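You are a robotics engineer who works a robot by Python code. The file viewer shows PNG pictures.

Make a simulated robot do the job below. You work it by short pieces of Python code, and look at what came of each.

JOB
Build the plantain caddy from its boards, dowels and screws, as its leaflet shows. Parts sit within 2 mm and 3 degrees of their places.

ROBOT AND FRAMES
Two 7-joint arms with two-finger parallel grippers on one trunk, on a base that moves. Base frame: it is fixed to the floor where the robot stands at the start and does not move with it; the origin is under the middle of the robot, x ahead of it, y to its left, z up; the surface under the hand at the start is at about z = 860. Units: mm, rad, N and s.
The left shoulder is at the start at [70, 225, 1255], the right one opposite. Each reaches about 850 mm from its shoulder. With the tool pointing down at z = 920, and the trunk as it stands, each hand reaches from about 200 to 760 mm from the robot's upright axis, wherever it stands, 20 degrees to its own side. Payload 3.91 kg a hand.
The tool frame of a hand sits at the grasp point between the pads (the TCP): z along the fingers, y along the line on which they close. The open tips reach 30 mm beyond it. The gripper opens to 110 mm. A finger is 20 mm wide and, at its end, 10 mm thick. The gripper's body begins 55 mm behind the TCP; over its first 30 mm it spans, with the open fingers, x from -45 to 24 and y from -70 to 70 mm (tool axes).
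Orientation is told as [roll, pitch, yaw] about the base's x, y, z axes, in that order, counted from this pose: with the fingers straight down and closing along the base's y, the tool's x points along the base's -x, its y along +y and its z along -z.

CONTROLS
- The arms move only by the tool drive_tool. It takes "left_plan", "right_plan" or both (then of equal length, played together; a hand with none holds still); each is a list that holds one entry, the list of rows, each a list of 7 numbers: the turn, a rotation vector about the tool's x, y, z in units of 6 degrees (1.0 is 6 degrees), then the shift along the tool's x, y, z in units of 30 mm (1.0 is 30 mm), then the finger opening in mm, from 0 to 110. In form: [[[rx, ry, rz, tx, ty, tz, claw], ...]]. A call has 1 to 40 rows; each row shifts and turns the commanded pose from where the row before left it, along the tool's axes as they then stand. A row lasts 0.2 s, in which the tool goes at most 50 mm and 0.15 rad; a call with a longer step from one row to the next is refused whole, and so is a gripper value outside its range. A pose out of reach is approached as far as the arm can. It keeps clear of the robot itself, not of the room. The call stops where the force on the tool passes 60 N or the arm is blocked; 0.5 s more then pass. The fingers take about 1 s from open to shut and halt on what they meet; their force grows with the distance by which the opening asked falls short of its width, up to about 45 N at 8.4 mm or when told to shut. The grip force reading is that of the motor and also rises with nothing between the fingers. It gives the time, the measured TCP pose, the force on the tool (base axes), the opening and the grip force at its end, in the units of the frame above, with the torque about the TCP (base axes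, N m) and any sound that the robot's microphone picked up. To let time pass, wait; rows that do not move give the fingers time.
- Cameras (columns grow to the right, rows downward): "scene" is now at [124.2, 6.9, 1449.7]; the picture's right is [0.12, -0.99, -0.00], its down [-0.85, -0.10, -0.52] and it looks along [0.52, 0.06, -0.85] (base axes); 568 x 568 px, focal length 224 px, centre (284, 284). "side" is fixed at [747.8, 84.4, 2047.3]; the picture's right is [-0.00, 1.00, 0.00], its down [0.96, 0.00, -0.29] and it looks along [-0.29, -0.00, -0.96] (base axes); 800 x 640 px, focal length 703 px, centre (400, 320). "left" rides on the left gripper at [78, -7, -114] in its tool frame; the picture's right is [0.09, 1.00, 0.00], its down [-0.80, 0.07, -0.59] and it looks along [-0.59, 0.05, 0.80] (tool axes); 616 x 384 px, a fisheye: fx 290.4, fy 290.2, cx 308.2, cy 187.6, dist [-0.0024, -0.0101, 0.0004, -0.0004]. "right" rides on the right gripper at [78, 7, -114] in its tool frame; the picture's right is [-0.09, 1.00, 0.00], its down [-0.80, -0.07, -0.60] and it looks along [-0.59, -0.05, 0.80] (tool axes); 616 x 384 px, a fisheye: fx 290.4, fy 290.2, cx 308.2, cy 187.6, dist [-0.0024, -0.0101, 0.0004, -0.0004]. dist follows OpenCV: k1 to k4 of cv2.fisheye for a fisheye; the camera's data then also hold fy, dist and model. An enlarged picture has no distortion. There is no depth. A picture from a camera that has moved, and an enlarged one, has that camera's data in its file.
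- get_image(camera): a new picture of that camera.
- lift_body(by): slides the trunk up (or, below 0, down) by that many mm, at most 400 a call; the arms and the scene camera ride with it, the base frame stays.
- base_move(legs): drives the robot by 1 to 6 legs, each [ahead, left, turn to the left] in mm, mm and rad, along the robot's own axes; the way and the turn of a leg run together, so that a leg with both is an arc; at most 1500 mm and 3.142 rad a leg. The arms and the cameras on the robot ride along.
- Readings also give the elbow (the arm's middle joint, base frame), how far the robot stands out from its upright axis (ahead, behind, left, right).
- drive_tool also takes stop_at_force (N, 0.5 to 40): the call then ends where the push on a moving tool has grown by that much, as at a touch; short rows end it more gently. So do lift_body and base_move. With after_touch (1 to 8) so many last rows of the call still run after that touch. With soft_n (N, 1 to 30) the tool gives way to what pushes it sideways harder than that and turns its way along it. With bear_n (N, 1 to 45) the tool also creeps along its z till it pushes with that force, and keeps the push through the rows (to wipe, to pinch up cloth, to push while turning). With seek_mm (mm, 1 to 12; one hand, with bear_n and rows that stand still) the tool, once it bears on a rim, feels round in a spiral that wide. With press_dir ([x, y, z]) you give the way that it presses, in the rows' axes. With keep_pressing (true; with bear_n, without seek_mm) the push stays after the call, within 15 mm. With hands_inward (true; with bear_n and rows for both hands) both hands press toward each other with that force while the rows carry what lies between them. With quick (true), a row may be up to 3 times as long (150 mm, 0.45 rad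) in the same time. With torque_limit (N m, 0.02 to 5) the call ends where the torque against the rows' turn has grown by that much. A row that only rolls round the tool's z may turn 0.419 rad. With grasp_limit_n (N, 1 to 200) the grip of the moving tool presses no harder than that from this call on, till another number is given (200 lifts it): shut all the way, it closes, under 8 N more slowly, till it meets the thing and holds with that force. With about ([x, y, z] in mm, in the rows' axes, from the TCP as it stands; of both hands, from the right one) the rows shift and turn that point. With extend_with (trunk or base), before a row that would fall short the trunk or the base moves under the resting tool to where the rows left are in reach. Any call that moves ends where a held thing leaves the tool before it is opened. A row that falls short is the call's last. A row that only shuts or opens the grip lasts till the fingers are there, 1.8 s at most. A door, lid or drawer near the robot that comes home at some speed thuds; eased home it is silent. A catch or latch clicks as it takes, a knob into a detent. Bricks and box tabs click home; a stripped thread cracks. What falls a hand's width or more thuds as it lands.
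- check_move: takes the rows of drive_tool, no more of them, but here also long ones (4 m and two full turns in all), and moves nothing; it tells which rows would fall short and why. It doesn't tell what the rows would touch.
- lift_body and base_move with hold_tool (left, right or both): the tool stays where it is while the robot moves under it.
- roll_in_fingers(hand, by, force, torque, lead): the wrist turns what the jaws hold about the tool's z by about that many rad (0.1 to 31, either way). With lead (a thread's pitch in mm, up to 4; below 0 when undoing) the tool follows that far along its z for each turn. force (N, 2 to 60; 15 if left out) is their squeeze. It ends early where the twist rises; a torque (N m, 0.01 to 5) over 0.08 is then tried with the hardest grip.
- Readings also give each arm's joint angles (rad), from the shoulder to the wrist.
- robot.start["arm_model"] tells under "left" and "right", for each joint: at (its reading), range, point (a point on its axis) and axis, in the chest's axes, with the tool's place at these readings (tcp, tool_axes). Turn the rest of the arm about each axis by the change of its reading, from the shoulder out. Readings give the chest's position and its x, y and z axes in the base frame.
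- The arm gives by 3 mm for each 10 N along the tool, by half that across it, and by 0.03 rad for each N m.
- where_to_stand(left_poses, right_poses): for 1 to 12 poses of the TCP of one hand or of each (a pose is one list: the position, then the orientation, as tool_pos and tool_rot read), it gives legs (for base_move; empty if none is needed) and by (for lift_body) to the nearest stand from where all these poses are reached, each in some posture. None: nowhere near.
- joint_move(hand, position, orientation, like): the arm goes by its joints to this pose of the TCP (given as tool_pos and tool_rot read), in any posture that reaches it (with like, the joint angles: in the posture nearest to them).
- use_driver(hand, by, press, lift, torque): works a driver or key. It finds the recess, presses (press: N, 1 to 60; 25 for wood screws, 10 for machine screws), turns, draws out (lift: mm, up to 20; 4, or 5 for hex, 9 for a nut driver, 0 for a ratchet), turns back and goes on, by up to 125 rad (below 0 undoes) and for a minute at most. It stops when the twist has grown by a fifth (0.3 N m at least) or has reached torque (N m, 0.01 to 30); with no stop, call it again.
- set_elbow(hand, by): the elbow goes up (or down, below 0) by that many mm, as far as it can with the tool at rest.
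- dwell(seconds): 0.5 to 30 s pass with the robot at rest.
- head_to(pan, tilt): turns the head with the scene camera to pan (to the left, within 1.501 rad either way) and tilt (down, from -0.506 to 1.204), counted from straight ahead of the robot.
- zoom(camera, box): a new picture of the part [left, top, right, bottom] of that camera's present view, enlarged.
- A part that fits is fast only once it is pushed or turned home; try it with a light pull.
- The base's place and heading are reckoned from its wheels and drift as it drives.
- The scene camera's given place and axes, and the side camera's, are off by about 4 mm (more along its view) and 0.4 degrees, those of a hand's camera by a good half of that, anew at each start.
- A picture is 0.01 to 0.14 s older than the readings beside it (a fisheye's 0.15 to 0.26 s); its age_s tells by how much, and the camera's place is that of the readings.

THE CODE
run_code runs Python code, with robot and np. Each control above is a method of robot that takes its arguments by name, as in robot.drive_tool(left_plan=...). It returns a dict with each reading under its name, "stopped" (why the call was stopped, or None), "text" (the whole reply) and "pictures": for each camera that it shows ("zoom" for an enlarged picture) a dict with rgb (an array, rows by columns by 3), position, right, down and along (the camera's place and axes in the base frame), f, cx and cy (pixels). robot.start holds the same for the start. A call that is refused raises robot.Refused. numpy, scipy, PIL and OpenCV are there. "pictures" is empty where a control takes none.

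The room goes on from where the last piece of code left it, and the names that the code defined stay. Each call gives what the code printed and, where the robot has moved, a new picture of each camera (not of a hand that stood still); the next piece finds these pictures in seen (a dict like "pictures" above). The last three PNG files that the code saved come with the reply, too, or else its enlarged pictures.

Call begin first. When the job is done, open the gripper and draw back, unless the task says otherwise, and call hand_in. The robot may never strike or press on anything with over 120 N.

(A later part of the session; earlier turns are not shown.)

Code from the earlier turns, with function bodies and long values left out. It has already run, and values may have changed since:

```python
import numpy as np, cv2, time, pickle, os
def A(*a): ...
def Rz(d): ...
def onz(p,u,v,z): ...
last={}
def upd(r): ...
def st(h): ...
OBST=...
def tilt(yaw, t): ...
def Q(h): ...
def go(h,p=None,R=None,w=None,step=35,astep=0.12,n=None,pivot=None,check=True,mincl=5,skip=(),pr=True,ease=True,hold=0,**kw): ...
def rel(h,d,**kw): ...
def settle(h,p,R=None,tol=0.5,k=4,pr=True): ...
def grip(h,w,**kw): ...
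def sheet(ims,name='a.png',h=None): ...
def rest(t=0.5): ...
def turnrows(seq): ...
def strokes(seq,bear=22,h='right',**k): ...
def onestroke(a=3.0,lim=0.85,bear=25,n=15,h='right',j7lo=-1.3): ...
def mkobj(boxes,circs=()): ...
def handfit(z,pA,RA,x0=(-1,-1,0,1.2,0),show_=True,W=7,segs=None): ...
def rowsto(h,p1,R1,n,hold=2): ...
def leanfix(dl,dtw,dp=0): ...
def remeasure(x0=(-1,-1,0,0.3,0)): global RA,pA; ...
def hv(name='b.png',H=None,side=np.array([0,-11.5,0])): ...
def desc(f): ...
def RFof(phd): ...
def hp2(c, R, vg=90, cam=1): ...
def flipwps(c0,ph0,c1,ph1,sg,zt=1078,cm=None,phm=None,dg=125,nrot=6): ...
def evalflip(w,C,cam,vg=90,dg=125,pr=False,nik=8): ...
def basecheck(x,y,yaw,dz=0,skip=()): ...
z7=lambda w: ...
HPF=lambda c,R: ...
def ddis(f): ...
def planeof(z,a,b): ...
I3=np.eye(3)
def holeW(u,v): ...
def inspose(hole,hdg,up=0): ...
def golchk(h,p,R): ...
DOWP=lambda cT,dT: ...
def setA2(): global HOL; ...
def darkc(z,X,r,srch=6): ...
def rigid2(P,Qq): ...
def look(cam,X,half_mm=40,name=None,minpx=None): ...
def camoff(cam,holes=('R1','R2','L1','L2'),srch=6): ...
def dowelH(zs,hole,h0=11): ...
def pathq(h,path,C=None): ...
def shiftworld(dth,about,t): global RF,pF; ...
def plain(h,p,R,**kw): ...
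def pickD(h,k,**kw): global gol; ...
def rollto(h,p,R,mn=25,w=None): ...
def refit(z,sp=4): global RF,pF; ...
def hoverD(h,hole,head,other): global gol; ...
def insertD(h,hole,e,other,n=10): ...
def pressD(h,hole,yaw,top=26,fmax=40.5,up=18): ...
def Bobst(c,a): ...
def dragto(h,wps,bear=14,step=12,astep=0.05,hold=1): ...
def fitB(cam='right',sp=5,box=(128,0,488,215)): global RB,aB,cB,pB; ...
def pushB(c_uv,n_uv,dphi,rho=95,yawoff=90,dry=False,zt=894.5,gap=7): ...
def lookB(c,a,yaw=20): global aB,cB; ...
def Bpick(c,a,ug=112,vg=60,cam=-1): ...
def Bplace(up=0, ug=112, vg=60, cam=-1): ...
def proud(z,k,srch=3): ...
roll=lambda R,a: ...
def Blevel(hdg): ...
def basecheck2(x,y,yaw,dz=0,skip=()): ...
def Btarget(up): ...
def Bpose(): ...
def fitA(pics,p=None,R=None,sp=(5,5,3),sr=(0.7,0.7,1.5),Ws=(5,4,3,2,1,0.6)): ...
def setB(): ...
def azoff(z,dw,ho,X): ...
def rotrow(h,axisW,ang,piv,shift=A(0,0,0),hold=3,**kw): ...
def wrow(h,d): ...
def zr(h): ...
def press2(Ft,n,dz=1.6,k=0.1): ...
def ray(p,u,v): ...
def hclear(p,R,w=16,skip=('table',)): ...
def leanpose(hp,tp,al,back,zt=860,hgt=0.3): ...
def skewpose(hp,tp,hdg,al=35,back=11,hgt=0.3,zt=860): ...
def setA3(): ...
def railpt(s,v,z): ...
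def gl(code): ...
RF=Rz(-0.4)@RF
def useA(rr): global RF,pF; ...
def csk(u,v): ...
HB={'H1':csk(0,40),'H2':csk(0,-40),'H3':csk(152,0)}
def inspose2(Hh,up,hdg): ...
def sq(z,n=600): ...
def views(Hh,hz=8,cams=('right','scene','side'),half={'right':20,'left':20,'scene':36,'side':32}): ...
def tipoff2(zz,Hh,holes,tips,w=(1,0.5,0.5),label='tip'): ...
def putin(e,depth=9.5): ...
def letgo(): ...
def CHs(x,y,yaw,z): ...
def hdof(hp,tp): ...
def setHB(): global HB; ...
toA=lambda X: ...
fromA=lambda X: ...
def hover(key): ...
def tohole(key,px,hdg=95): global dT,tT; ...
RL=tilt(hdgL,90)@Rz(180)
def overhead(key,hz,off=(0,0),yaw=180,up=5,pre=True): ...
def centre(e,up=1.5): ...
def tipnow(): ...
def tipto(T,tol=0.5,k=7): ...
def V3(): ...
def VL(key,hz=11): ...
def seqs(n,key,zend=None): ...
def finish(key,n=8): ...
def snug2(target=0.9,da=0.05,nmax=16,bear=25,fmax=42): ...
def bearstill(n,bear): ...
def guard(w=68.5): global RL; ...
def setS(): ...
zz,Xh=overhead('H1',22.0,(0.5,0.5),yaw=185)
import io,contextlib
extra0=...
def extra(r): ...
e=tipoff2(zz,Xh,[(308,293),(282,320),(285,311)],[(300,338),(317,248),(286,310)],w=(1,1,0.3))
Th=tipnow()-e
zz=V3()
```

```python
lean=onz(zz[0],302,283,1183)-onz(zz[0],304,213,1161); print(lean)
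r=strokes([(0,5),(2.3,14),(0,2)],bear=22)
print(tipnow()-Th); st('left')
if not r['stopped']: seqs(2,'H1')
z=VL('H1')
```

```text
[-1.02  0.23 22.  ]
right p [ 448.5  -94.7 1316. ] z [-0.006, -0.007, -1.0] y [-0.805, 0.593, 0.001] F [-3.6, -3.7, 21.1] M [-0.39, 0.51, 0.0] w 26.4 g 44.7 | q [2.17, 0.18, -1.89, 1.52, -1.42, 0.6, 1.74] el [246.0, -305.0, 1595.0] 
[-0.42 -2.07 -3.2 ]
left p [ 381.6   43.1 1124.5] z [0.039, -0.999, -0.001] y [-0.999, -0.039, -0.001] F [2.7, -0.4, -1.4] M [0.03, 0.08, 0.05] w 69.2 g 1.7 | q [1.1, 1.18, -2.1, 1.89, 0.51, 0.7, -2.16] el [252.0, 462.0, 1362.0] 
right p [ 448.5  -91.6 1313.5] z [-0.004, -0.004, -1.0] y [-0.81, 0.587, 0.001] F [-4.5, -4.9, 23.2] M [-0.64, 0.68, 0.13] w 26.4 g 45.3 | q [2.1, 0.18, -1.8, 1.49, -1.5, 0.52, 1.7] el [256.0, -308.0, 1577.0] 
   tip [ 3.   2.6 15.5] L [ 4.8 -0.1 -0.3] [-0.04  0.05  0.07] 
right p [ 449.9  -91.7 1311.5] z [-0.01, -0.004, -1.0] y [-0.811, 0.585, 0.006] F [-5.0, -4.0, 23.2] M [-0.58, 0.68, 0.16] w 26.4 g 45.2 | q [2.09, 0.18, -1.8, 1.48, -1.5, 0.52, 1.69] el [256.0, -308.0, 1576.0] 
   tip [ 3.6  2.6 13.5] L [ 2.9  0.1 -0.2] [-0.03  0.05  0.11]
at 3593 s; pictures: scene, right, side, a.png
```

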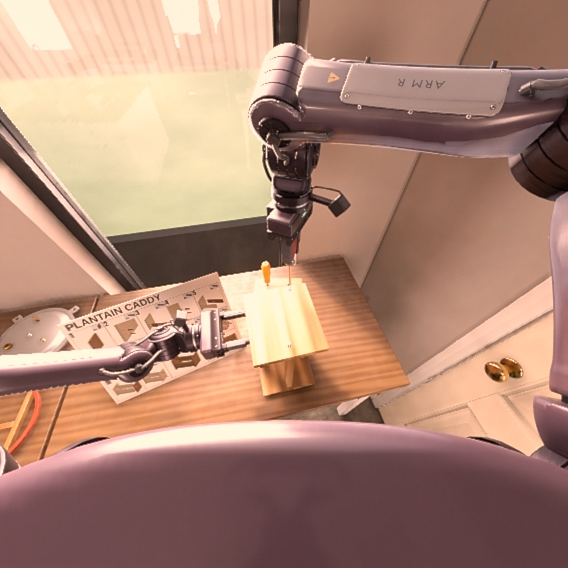

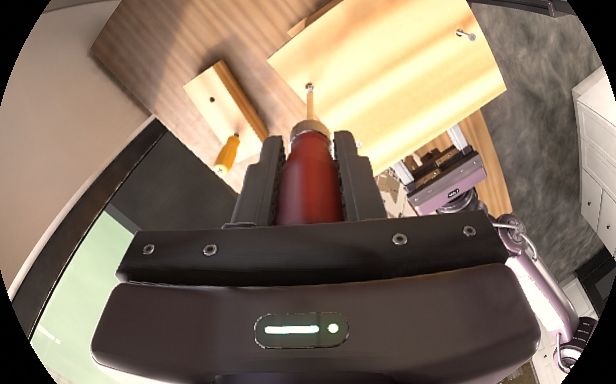

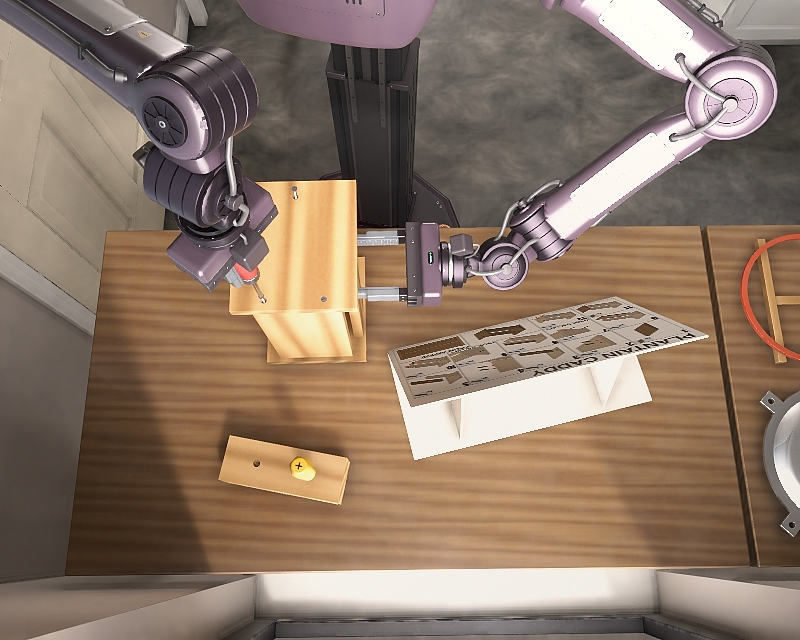

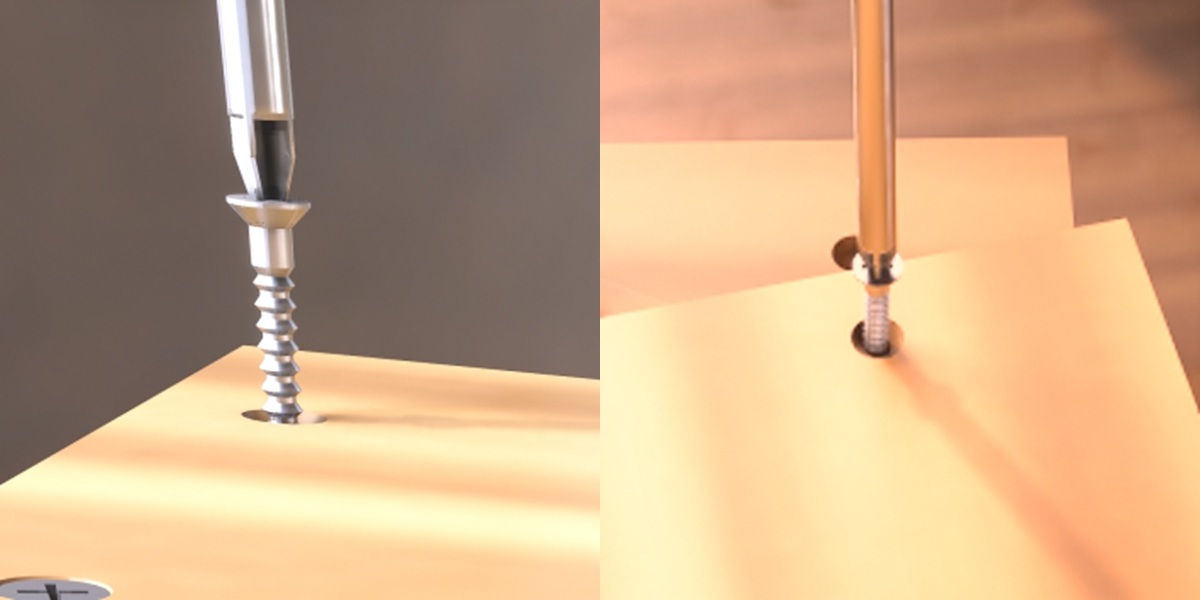

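```python
def nudge(d,bear=25):
    r=robot.drive_tool(right_plan=[[wrow('right',d)]+turnrows([(0,3)])],bear_n=bear); upd(r); extra(r)
    print('F',np.round(r['right_force'],1),'M',np.round(r['right_moment'],2),'L',np.round(r['left_force'],1))
nudge(A(-1.6,-1.4,0))
r=strokes([(-3.3,9),(0,2)],bear=25); print(np.round(last['left_force'],1))
r=strokes([(3.3,10),(0,2)],bear=25); print(np.round(last['left_force'],1))
seqs(3,'H1',zend=6)
z=VL('H1',8)
```

```text
F [-1.6 -0.2 25.1] M [-0.03  0.23  0.12] L [ 1.1 -1.1 -0.3]
right p [ 448.1  -93.5 1312.9] z [-0.005, 0.006, -1.0] y [0.89, -0.456, -0.007] F [-4.2, -1.2, 25.1] M [-0.03, 0.45, 0.0] w 26.4 g 45.1 | q [2.35, 0.14, -2.13, 1.61, -1.11, 0.76, -1.43] el [218.0, -290.0, 1633.0] 
[ 2.5  0.1 -0.6]
right p [ 448.8  -93.1 1310.9] z [-0.004, 0.004, -1.0] y [-0.809, 0.588, 0.006] F [-1.5, -0.5, 22.3] M [-0.04, 0.33, 0.18] w 26.4 g 45.4 | q [2.09, 0.21, -1.79, 1.51, -1.5, 0.51, 1.7] el [255.0, -318.0, 1575.0] 
[ 1.8 -0.5  0.4]
right p [ 447.1  -93.6 1310. ] z [-0.006, 0.005, -1.0] y [-0.81, 0.587, 0.008] F [-3.0, -1.6, 23.3] M [-0.19, 0.44, 0.24] w 26.3 g 45.3 | q [2.08, 0.21, -1.78, 1.51, -1.5, 0.51, 1.7] el [255.0, -315.0, 1576.0] 
   tip [ 1.3  1.8 12. ] L [ 3.   0.1 -0.5] [0.   0.01 0.08] 
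right p [ 449.2  -94.  1308.1] z [-0.006, 0.0, -1.0] y [-0.815, 0.579, 0.005] F [-3.8, -2.0, 23.0] M [-0.28, 0.48, 0.24] w 26.4 g 45.3 | q [2.08, 0.2, -1.79, 1.51, -1.5, 0.5, 1.7] el [259.0, -317.0, 1571.0] 
   tip [ 3.5  0.9 10.1] L [ 3.6 -0.3 -0.3] [0.01 0.04 0.09] 
right p [ 448.4  -93.5 1306.5] z [-0.006, 0.002, -1.0] y [-0.81, 0.586, 0.006] F [-4.2, -3.2, 23.7] M [-0.39, 0.57, 0.28] w 26.4 g 45.1 | q [2.07, 0.21, -1.78, 1.51, -1.5, 0.5, 1.7] el [259.0, -316.0, 1571.0] 
   tip [2.6 1.6 8.5] L [ 2.1 -0.7  0. ] [0.02 0.02 0.11]
at 3624 s; pictures: scene, right, left, side, a.png
```

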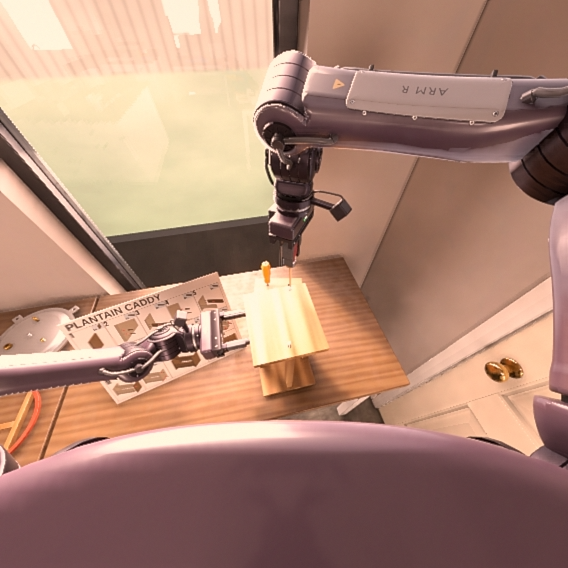

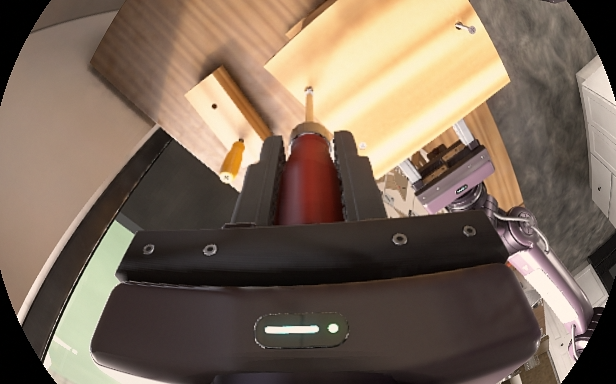

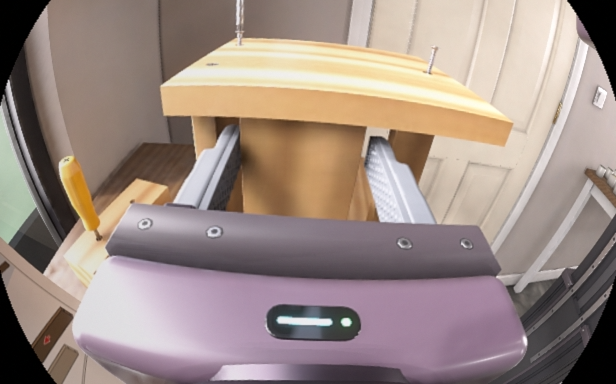

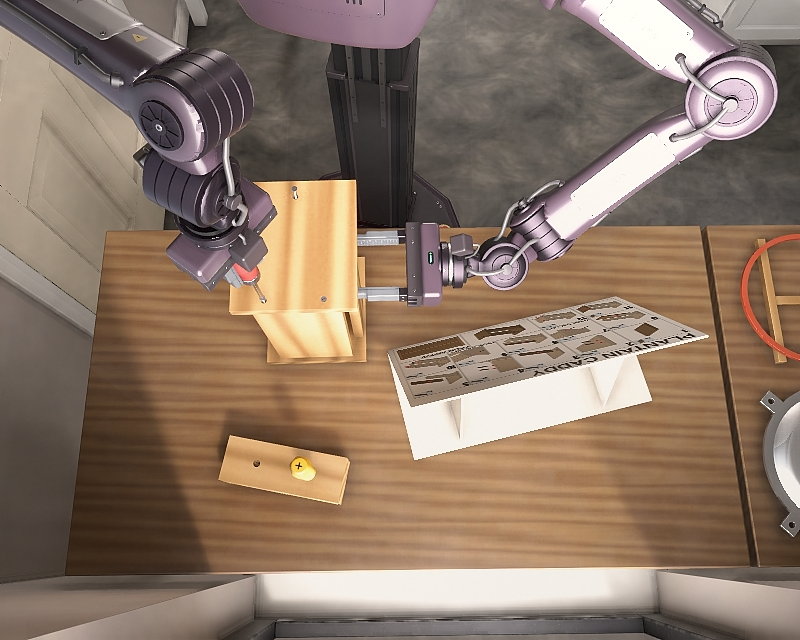

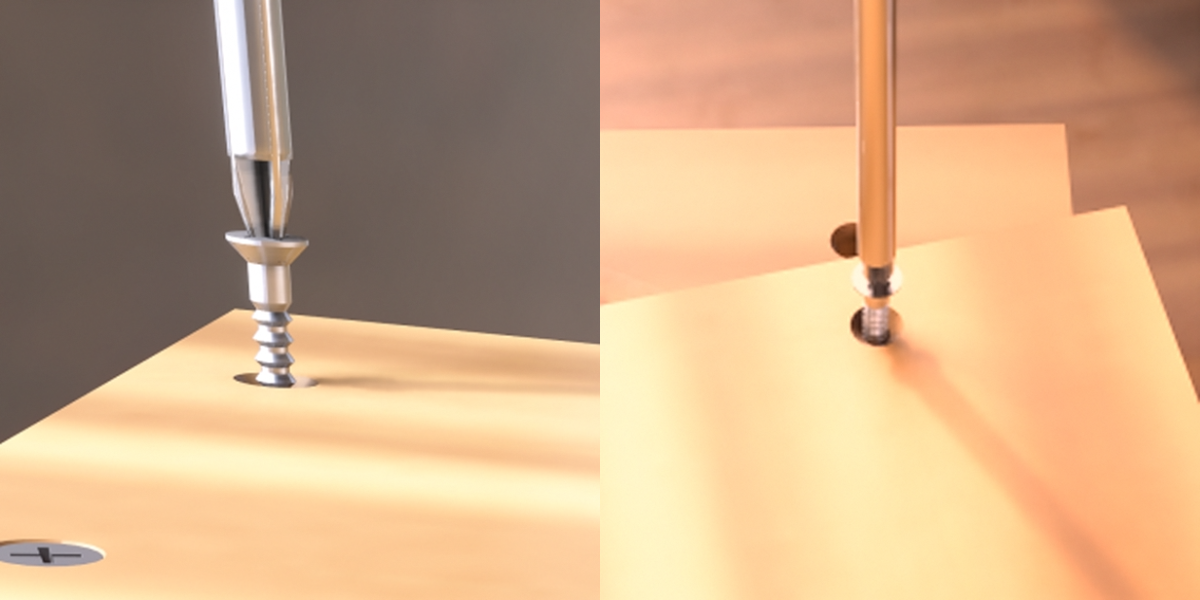

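```python
def headh2(z,key,hole,head):
    Hh=HB[key]; o,d=ray(z,*hole); _,e=ray(z,*head); D=np.linalg.norm((Hh-o)[:2])
    return D*(e[2]/np.hypot(*e[:2])-d[2]/np.hypot(*d[:2]))
h_=headh2(z,'H1',(276,381),(267,237)); print(h_, (tipnow()-HB['H1'])[2], z['f']/np.linalg.norm(HB['H1']-z['position']))
nudge(A(-1.6,-0.8,0))
n=int((h_-3.5)/1.85); print(n)
seqs(n,'H1',zend=1.0)
z=VL('H1',4)
```

```text
12.434547590814004 8.49991998953601 8.498629154893736
F [-2.2 -0.8 24.7] M [-0.06  0.27  0.  ] L [ 2.5 -1.3  1.1]
4
right p [ 445.9  -94.  1304.5] z [-0.001, -0.002, -1.0] y [-0.812, 0.583, -0.0] F [-2.1, -1.0, 23.2] M [-0.16, 0.32, 0.29] w 26.4 g 44.7 | q [2.06, 0.22, -1.78, 1.53, -1.5, 0.48, 1.71] el [258.0, -319.0, 1574.0] 
   tip [0.8 0.6 6.5] L [ 3.  -0.9 -0.3] [0.03 0.01 0.01] 
right p [ 446.3  -94.1 1303.4] z [-0.001, -0.002, -1.0] y [-0.811, 0.585, 0.0] F [-3.8, -3.4, 27.1] M [-0.4, 0.41, 0.39] w 26.3 g 45.1 | q [2.06, 0.22, -1.78, 1.53, -1.5, 0.48, 1.71] el [256.0, -317.0, 1568.0] 
   tip [1.2 0.5 5.4] L [ 1.7  2.1 -0.3] [-0.01  0.03  0.14] 
right p [ 448.   -95.2 1300.7] z [-0.004, 0.002, -1.0] y [-0.811, 0.585, 0.004] F [-3.5, -3.9, 25.7] M [-0.49, 0.49, 0.37] w 26.4 g 44.8 | q [2.05, 0.22, -1.77, 1.52, -1.5, 0.47, 1.71] el [260.0, -319.0, 1566.0] 
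   tip [ 2.5 -0.2  2.7] L [ 2.4  0.5 -1.1] [-0.01  0.02  0.1 ] 
right p [ 446.1  -95.1 1300.2] z [-0.0, 0.003, -1.0] y [-0.815, 0.58, 0.002] F [-2.7, -2.1, 22.2] M [-0.25, 0.34, 0.42] w 26.4 g 45.2 | q [2.05, 0.22, -1.77, 1.53, -1.5, 0.47, 1.71] el [260.0, -322.0, 1564.0] 
   tip [1.1 0.1 2.2] L [ 1.4  0.7 -0.1] [-0.02  0.03  0.12]
at 3658 s; pictures: scene, right, left, side, a.png
```

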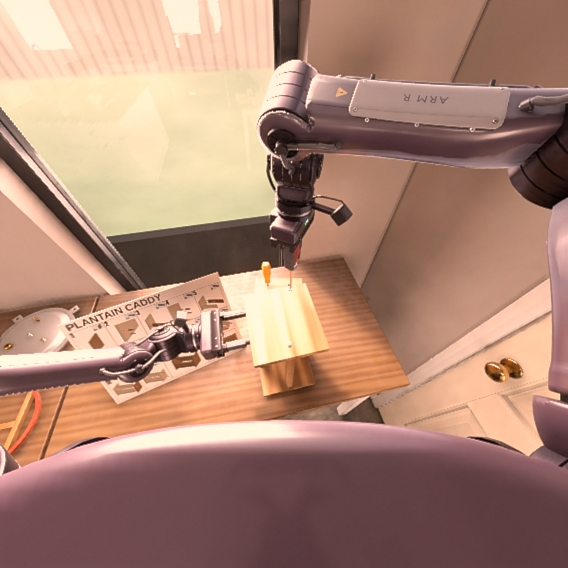

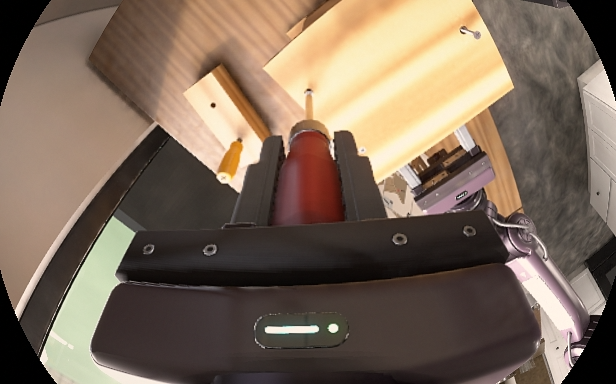

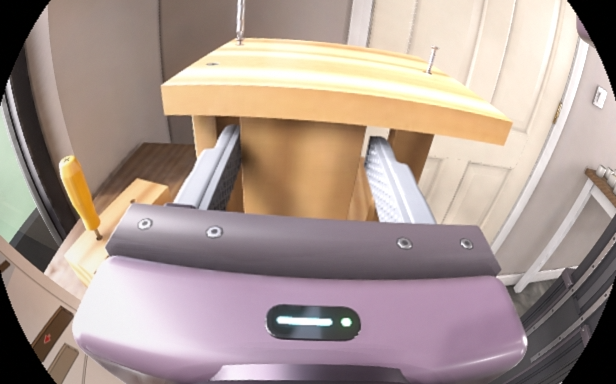

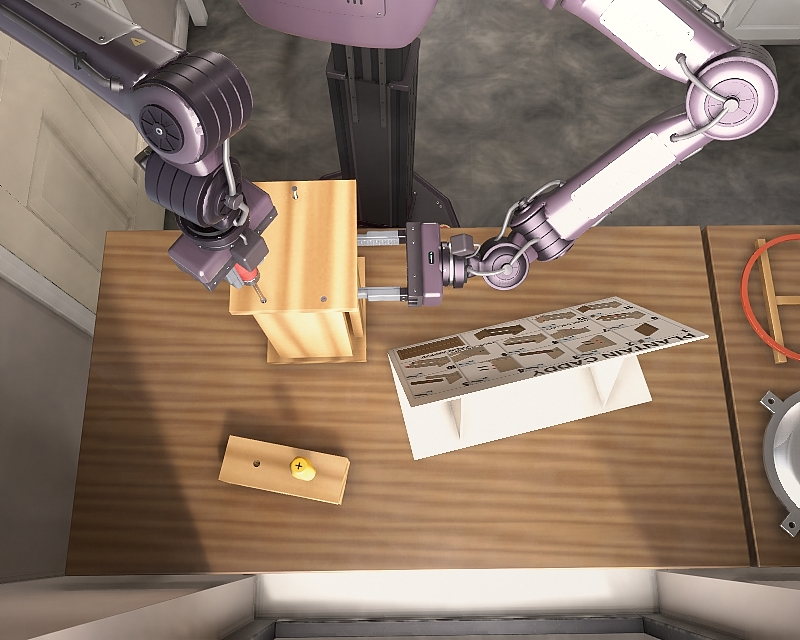

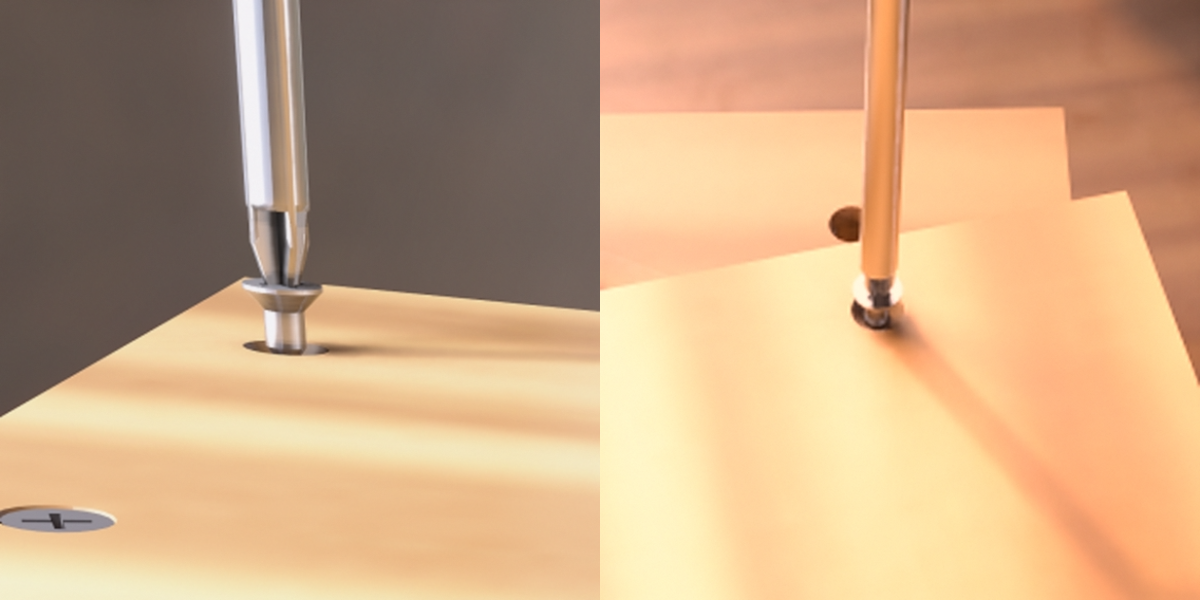

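```python
print(headh2(z,'H1',(286,348),(283,284)))
seqs(2,'H1')
r=onestroke(3.0,lim=0.75); print(r['stopped'])
def VH(key):
    z=sq(look('left',HB[key]+A(0,0,2),10)); z2=sq(look('right',HB[key],12)); sheet([z['rgb'],z2['rgb']],'a.png'); return z
z=VH('H1')
```

```text
5.637705891175432
right p [ 446.5  -94.3 1296.5] z [0.003, 0.002, -1.0] y [-0.815, 0.58, -0.001] F [-2.6, -0.5, 23.6] M [-0.12, 0.3, 0.47] w 26.3 g 44.6 | q [2.04, 0.22, -1.77, 1.54, -1.5, 0.46, 1.71] el [260.0, -321.0, 1562.0] 
   tip [ 1.9  0.8 -1.5] L [ 1.9  0.8 -0.2] [-0.02  0.03  0.05] 
right p [ 445.7  -94.3 1296.2] z [0.002, 0.003, -1.0] y [-0.814, 0.581, 0.0] F [-2.6, -1.4, 24.5] M [-0.13, 0.3, 0.5] w 26.4 g 44.8 | q [2.03, 0.23, -1.76, 1.54, -1.5, 0.45, 1.72] el [261.0, -322.0, 1562.0] 
   tip [ 1.1  0.9 -1.8] L [2.2 0.8 0.1] [0.   0.05 0.04] 
right p [ 445.1  -94.6 1295.6] z [-0.001, 0.003, -1.0] y [-0.824, 0.566, 0.002] F [-1.7, -0.9, 26.7] M [-0.12, 0.29, 0.52] w 26.4 g 45.0 | q [2.03, 0.23, -1.76, 1.54, -1.5, 0.45, 1.7] el [260.0, -323.0, 1560.0] 
None
at 3681 s; pictures: scene, right, left, side, a.png
```

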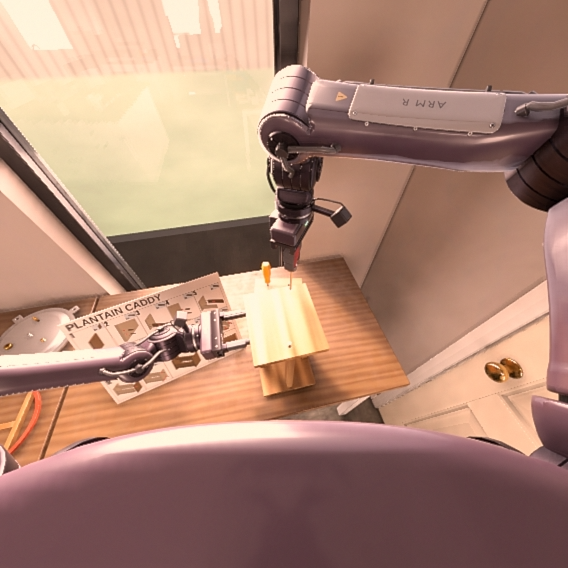

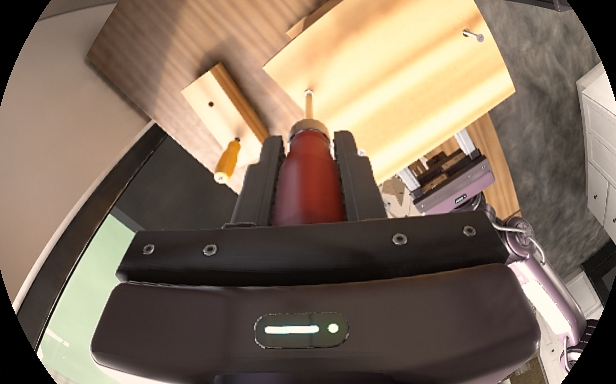

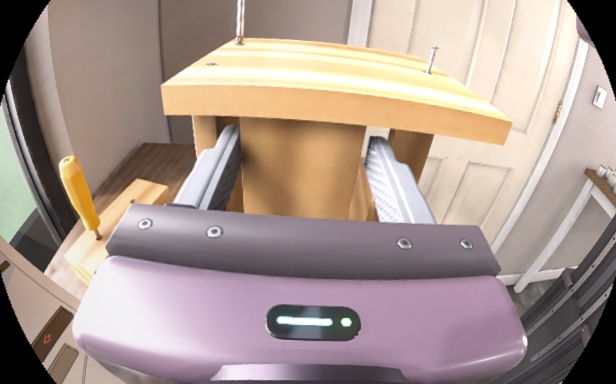

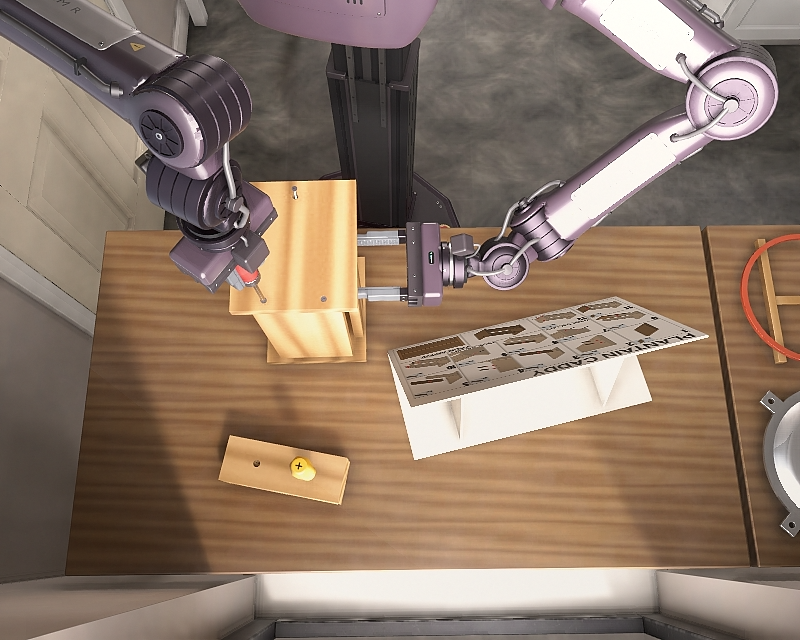

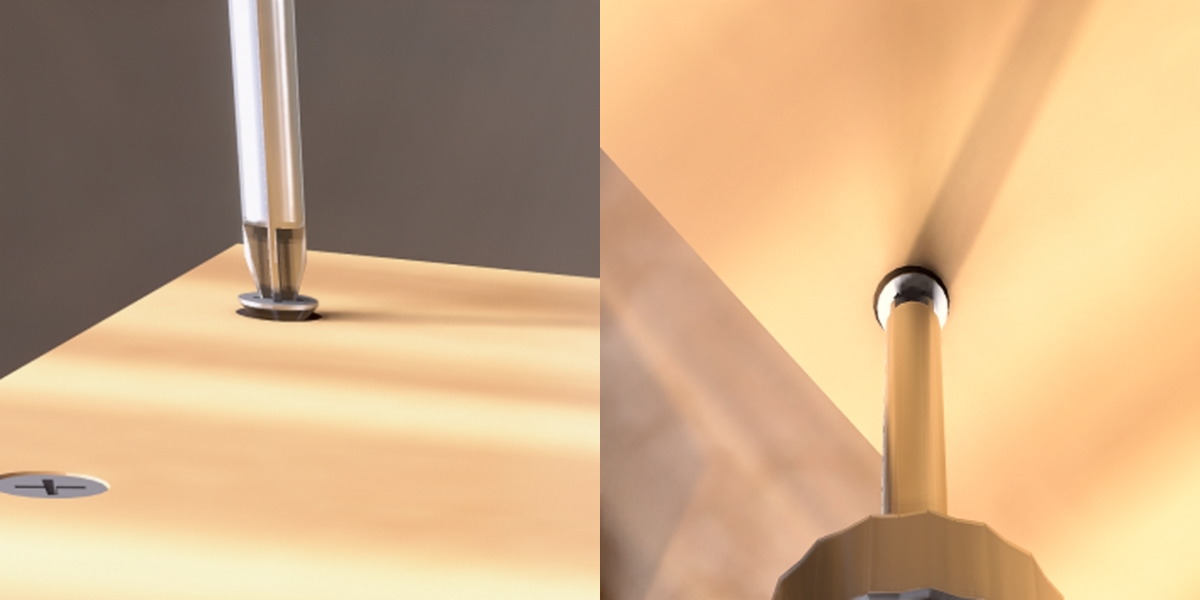

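```python
print(headh2(z,'H1',(279,314),(278,299)))
r=onestroke(3.0,lim=0.75); print(r['stopped'])
def creep(n,da=0.1,bear=24,Mstop=0.75,back=True,pre=0):
    if back:
        bk=Q('right')[6]+1.5
        r=robot.drive_tool(right_plan=[turnrows([(-bk,max(2,int(np.ceil(bk/0.38)))),(0,1)])],bear_n=bear); upd(r)
    if pre:
        r=robot.drive_tool(right_plan=[turnrows([(pre,int(np.ceil(pre/0.1))),(0,1)])],bear_n=bear,torque_limit=0.72); upd(r); extra(r)
        print('pre',round(Q('right')[6],2),np.round(r['right_moment'][2],2),np.round(r['right_force'],1))
        if r['stopped']: return True
    for k in range(n):
        r=robot.drive_tool(right_plan=[turnrows([(da,2),(0,1)])],bear_n=bear); upd(r); extra(r)
        M=r['right_moment'][2]; F=r['right_force']
        print(round(Q('right')[6],2),'M',round(M,2),'F',np.round(F,1),'w',r['right_gripper_width'],'L',np.round(r['left_force'],1),np.round(r['left_moment'][2],2))
        if M>=Mstop or abs(F[2]-bear)>8 or r['stopped'] or (k>3 and M<0.3): return True
        if Q('right')[6]>2.0: break
    return False
if not r['stopped']:
    ok=creep(20,pre=1.2); print(ok)
z=VH('H1')
```

```text
1.3348887888159953
right p [ 446.4  -93.7 1294. ] z [0.002, -0.001, -1.0] y [-0.821, 0.57, -0.002] F [-1.5, -0.5, 25.0] M [-0.12, 0.19, 0.04] w 26.4 g 45.1 | q [2.03, 0.22, -1.77, 1.54, -1.5, 0.45, 1.71] el [260.0, -321.0, 1562.0] 
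None
pre -0.26 0.53 [-2.  -0.7 22.9]
-0.16 M 0.47 F [-1.1 -0.7 25.5] w 26.9 L [ 2.8  0.6 -0.2] 0.07
-0.07 M 0.56 F [-0.1 -0.7 23.1] w 27.0 L [ 1.8  0.5 -0.4] 0.1
0.03 M 0.36 F [ 0.  -0.4 24.3] w 26.9 L [ 2.3  0.3 -0.2] 0.04
0.12 M 0.57 F [-0.6 -1.  24.3] w 27.2 L [ 2.4  1.1 -1.2] 0.1
0.22 M 0.05 F [ 0.3 -0.9 22.8] w 27.2 L [ 0.6 -0.6 -1.2] 0.04
True
at 3700 s; pictures: scene, right, left, side, a.png
```

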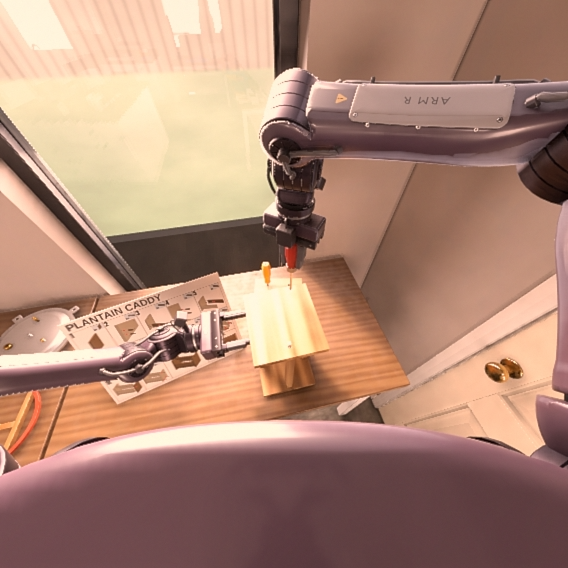

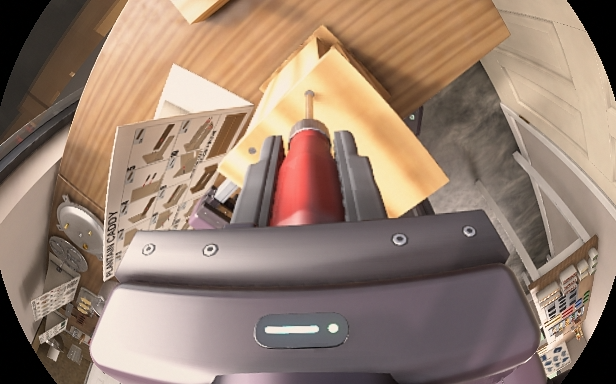

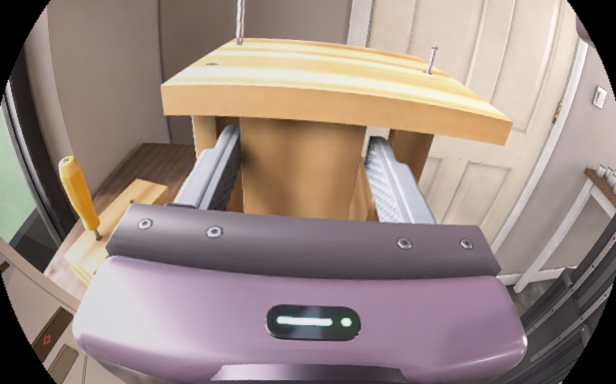

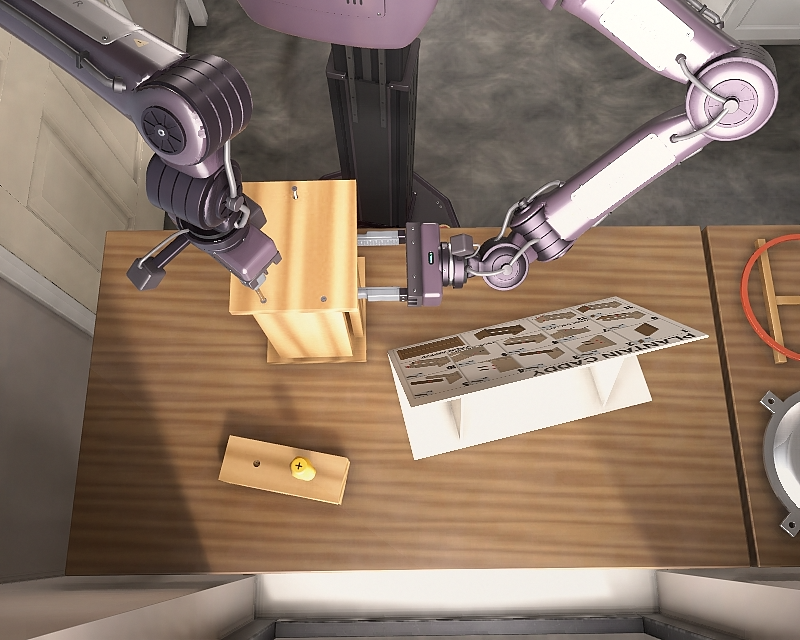

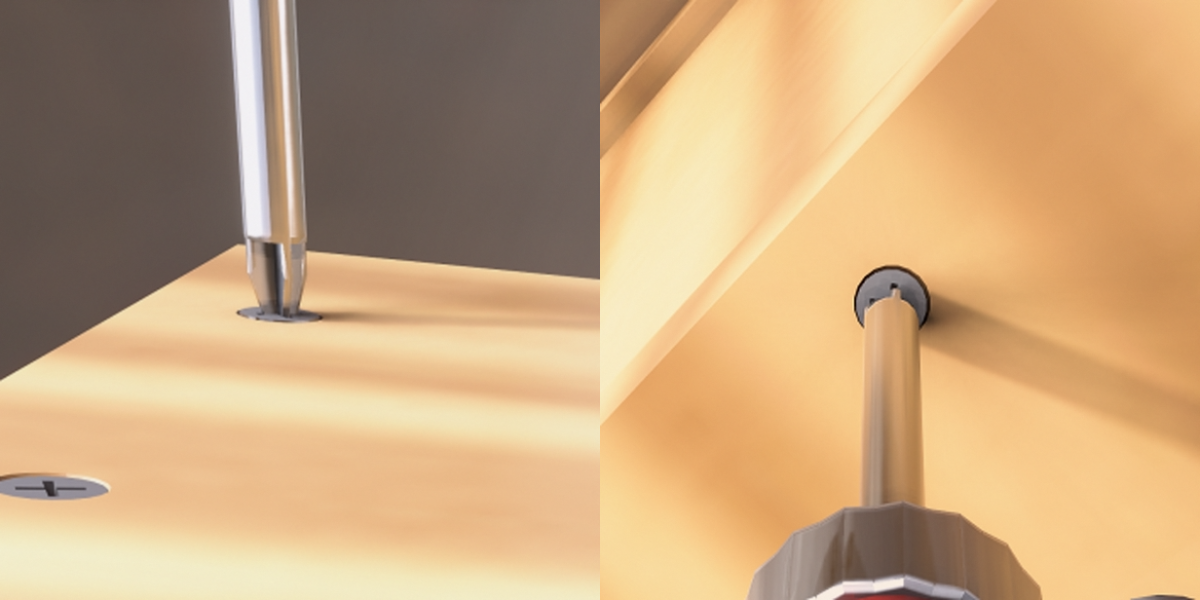

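```python
def creep2(n,da=0.1,bear=24,Mstop=0.85,dF=12,wstop=27.7):
    for k in range(n):
        r=robot.drive_tool(right_plan=[turnrows([(da,2),(0,1)])],bear_n=bear); upd(r); extra(r)
        M=r['right_moment'][2]; F=r['right_force']; Lf=np.linalg.norm(r['left_force'])
        print(round(Q('right')[6],2),'M',round(M,2),'F',np.round(F,1),'w',r['right_gripper_width'],'L',np.round(r['left_force'],1),np.round(r['left_moment'][2],2))
        if M>=Mstop or abs(F[2]-bear)>dF or r['stopped'] or r['right_gripper_width']>=wstop or Lf>7: return True
        if Q('right')[6]>2.2: break
    return False
ok=creep2(16); print(ok)
if ok: r=strokes([(-0.15,1),(0,2)],bear=6)
z=VH('H1')
```

```text
0.32 M 0.43 F [ 0.  -1.5 24.9] w 26.7 L [ 1.6  0.3 -1.2] 0.05
0.41 M 0.51 F [-1.1 -0.9 21.6] w 26.7 L [ 2.  -0.6 -0.2] 0.06
0.51 M 0.41 F [-1.1 -2.3 24.6] w 26.9 L [ 2.1 -0.6 -0.9] 0.07
0.61 M 0.41 F [-0.6 -0.7 22.2] w 26.8 L [ 1.8  0.4 -0.6] 0.06
0.7 M 0.53 F [-1.9 -0.2 24.2] w 26.4 L [ 2.7  0.2 -0.6] 0.03
0.8 M 0.53 F [-0.9 -1.5 22.6] w 26.9 L [ 2.7  0.3 -0.8] 0.04
0.9 M 0.61 F [-1.4 -0.9 23.9] w 27.0 L [ 2.2  0.3 -0.6] 0.03
0.99 M 0.6 F [-1.2 -2.1 23.2] w 26.9 L [0.3 0.6 0.3] 0.08
1.1 M 0.69 F [-1.  -0.6 22.5] w 27.1 L [ 2.9 -0.8 -0.1] 0.03
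1.19 M 0.73 F [-0.9 -0.3 16.5] w 27.1 L [1.5 1.3 0.7] 0.09
1.29 M 0.0 F [-0.6  0.6 14.7] w 27.0 L [ 1.9  0.2 -1.3] 0.06
1.4 M 0.15 F [-1.6 -0.1 23. ] w 26.9 L [ 3.  -0.3 -1.1] 0.05
1.5 M -0.01 F [0.6 2.1 8.9] w 26.9 L [ 3.5 -1.2 -0.3] 0.04
True
right p [ 448.6  -93.5 1293.4] z [0.0, 0.009, -1.0] y [-0.966, 0.26, 0.002] F [-0.6, 2.1, 4.0] M [0.23, 0.12, 0.0] w 26.7 g 44.3 | q [2.04, 0.23, -1.78, 1.55, -1.48, 0.46, 1.37] el [259.0, -322.0, 1566.0]
at 3713 s; pictures: scene, right, side, a.png
```

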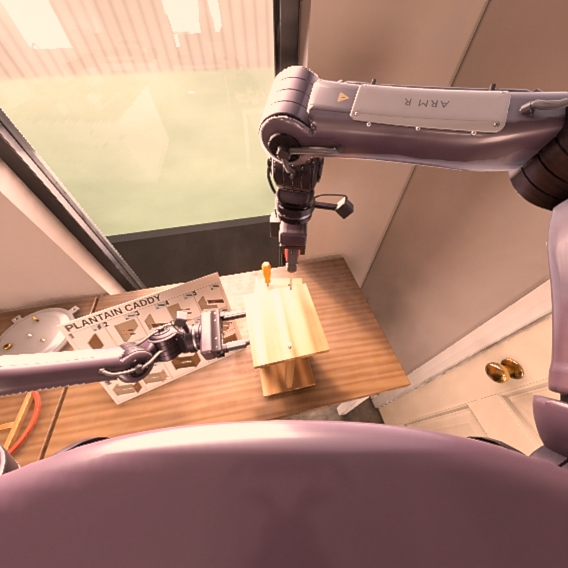

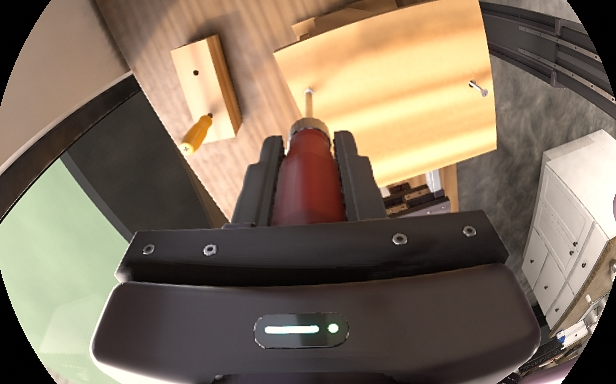

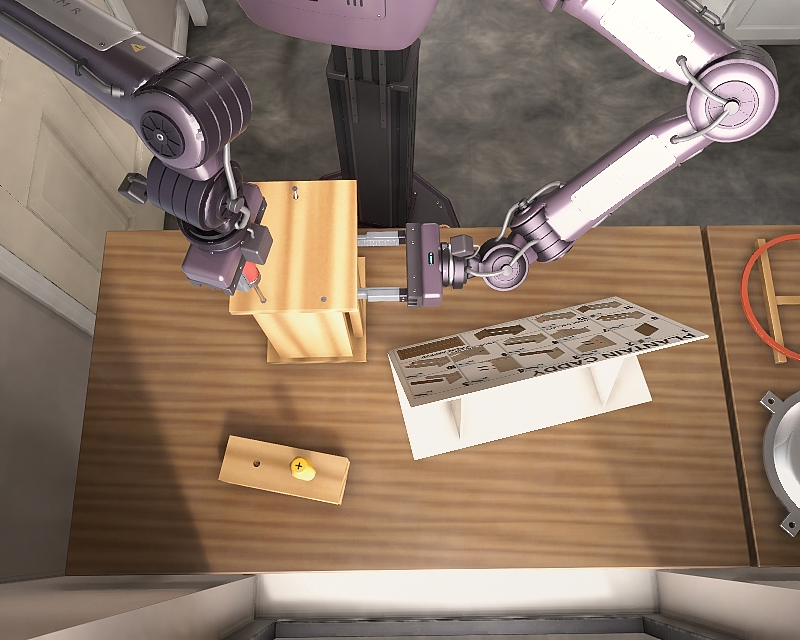

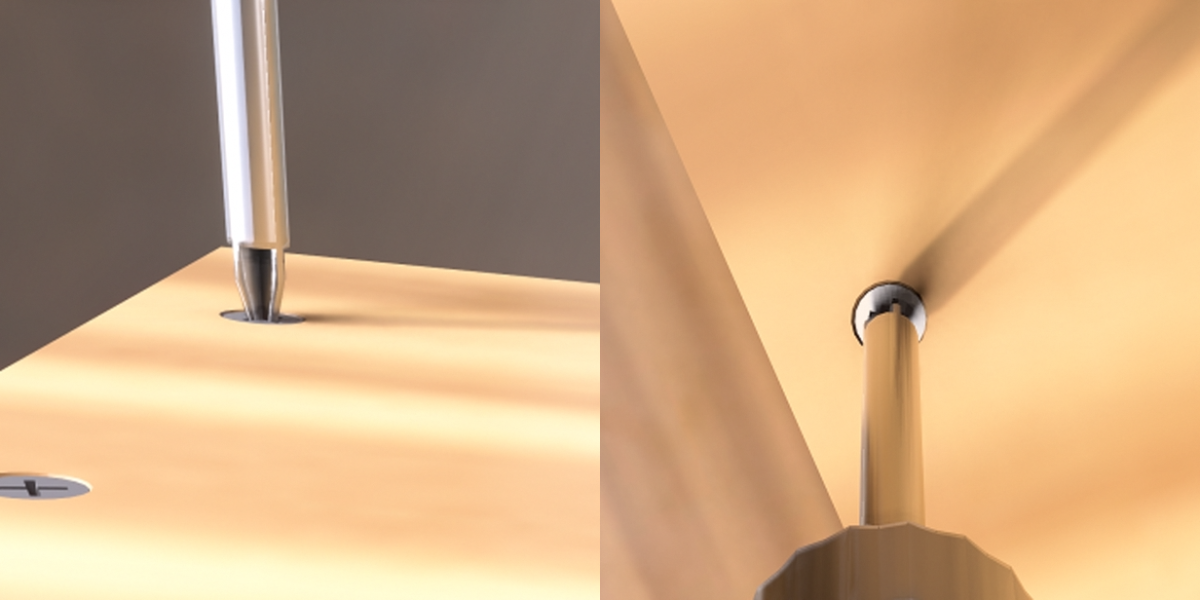

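```python
r=robot.drive_tool(right_plan=[turnrows([(0,4)])],bear_n=24); upd(r); extra(r)
print(np.round(r['right_force'],1),np.round(r['right_moment'],2))
ok=creep2(4,da=0.1,dF=25,Mstop=1.0)
r=strokes([(-0.15,1),(0,2)],bear=4)
rel('right',A(0,0,14),n=3,hold=2,check=False)
rest(0.6)
z=VH('H1')
```

```text
[-1.  -1.8 25.1] [-0.1   0.12  0.01]
1.46 M 0.34 F [-0.6 -1.6 23.3] w 26.7 L [ 3.2  0.6 -0.5] 0.09
1.53 M 1.31 F [-1.9 -2.3 32.4] w 27.0 L [ 2.7  0.5 -0.1] 0.02
right p [ 448.1  -95.4 1293.5] z [-0.0, 0.015, -1.0] y [-0.951, 0.309, 0.005] F [-0.5, 2.0, 1.4] M [0.27, 0.11, -0.01] w 26.3 g 45.4 | q [2.04, 0.24, -1.77, 1.55, -1.48, 0.46, 1.42] el [257.0, -324.0, 1561.0] 
right p [ 447.1  -94.5 1306.5] z [0.001, 0.005, -1.0] y [-0.951, 0.308, 0.001] F [0.3, -0.5, -0.4] M [0.01, -0.01, -0.01] w 26.2 g 45.3 | q [2.13, 0.22, -1.85, 1.56, -1.42, 0.54, 1.44] el [248.0, -318.0, 1585.0]
at 3718 s; pictures: scene, right, left, side, a.png
```

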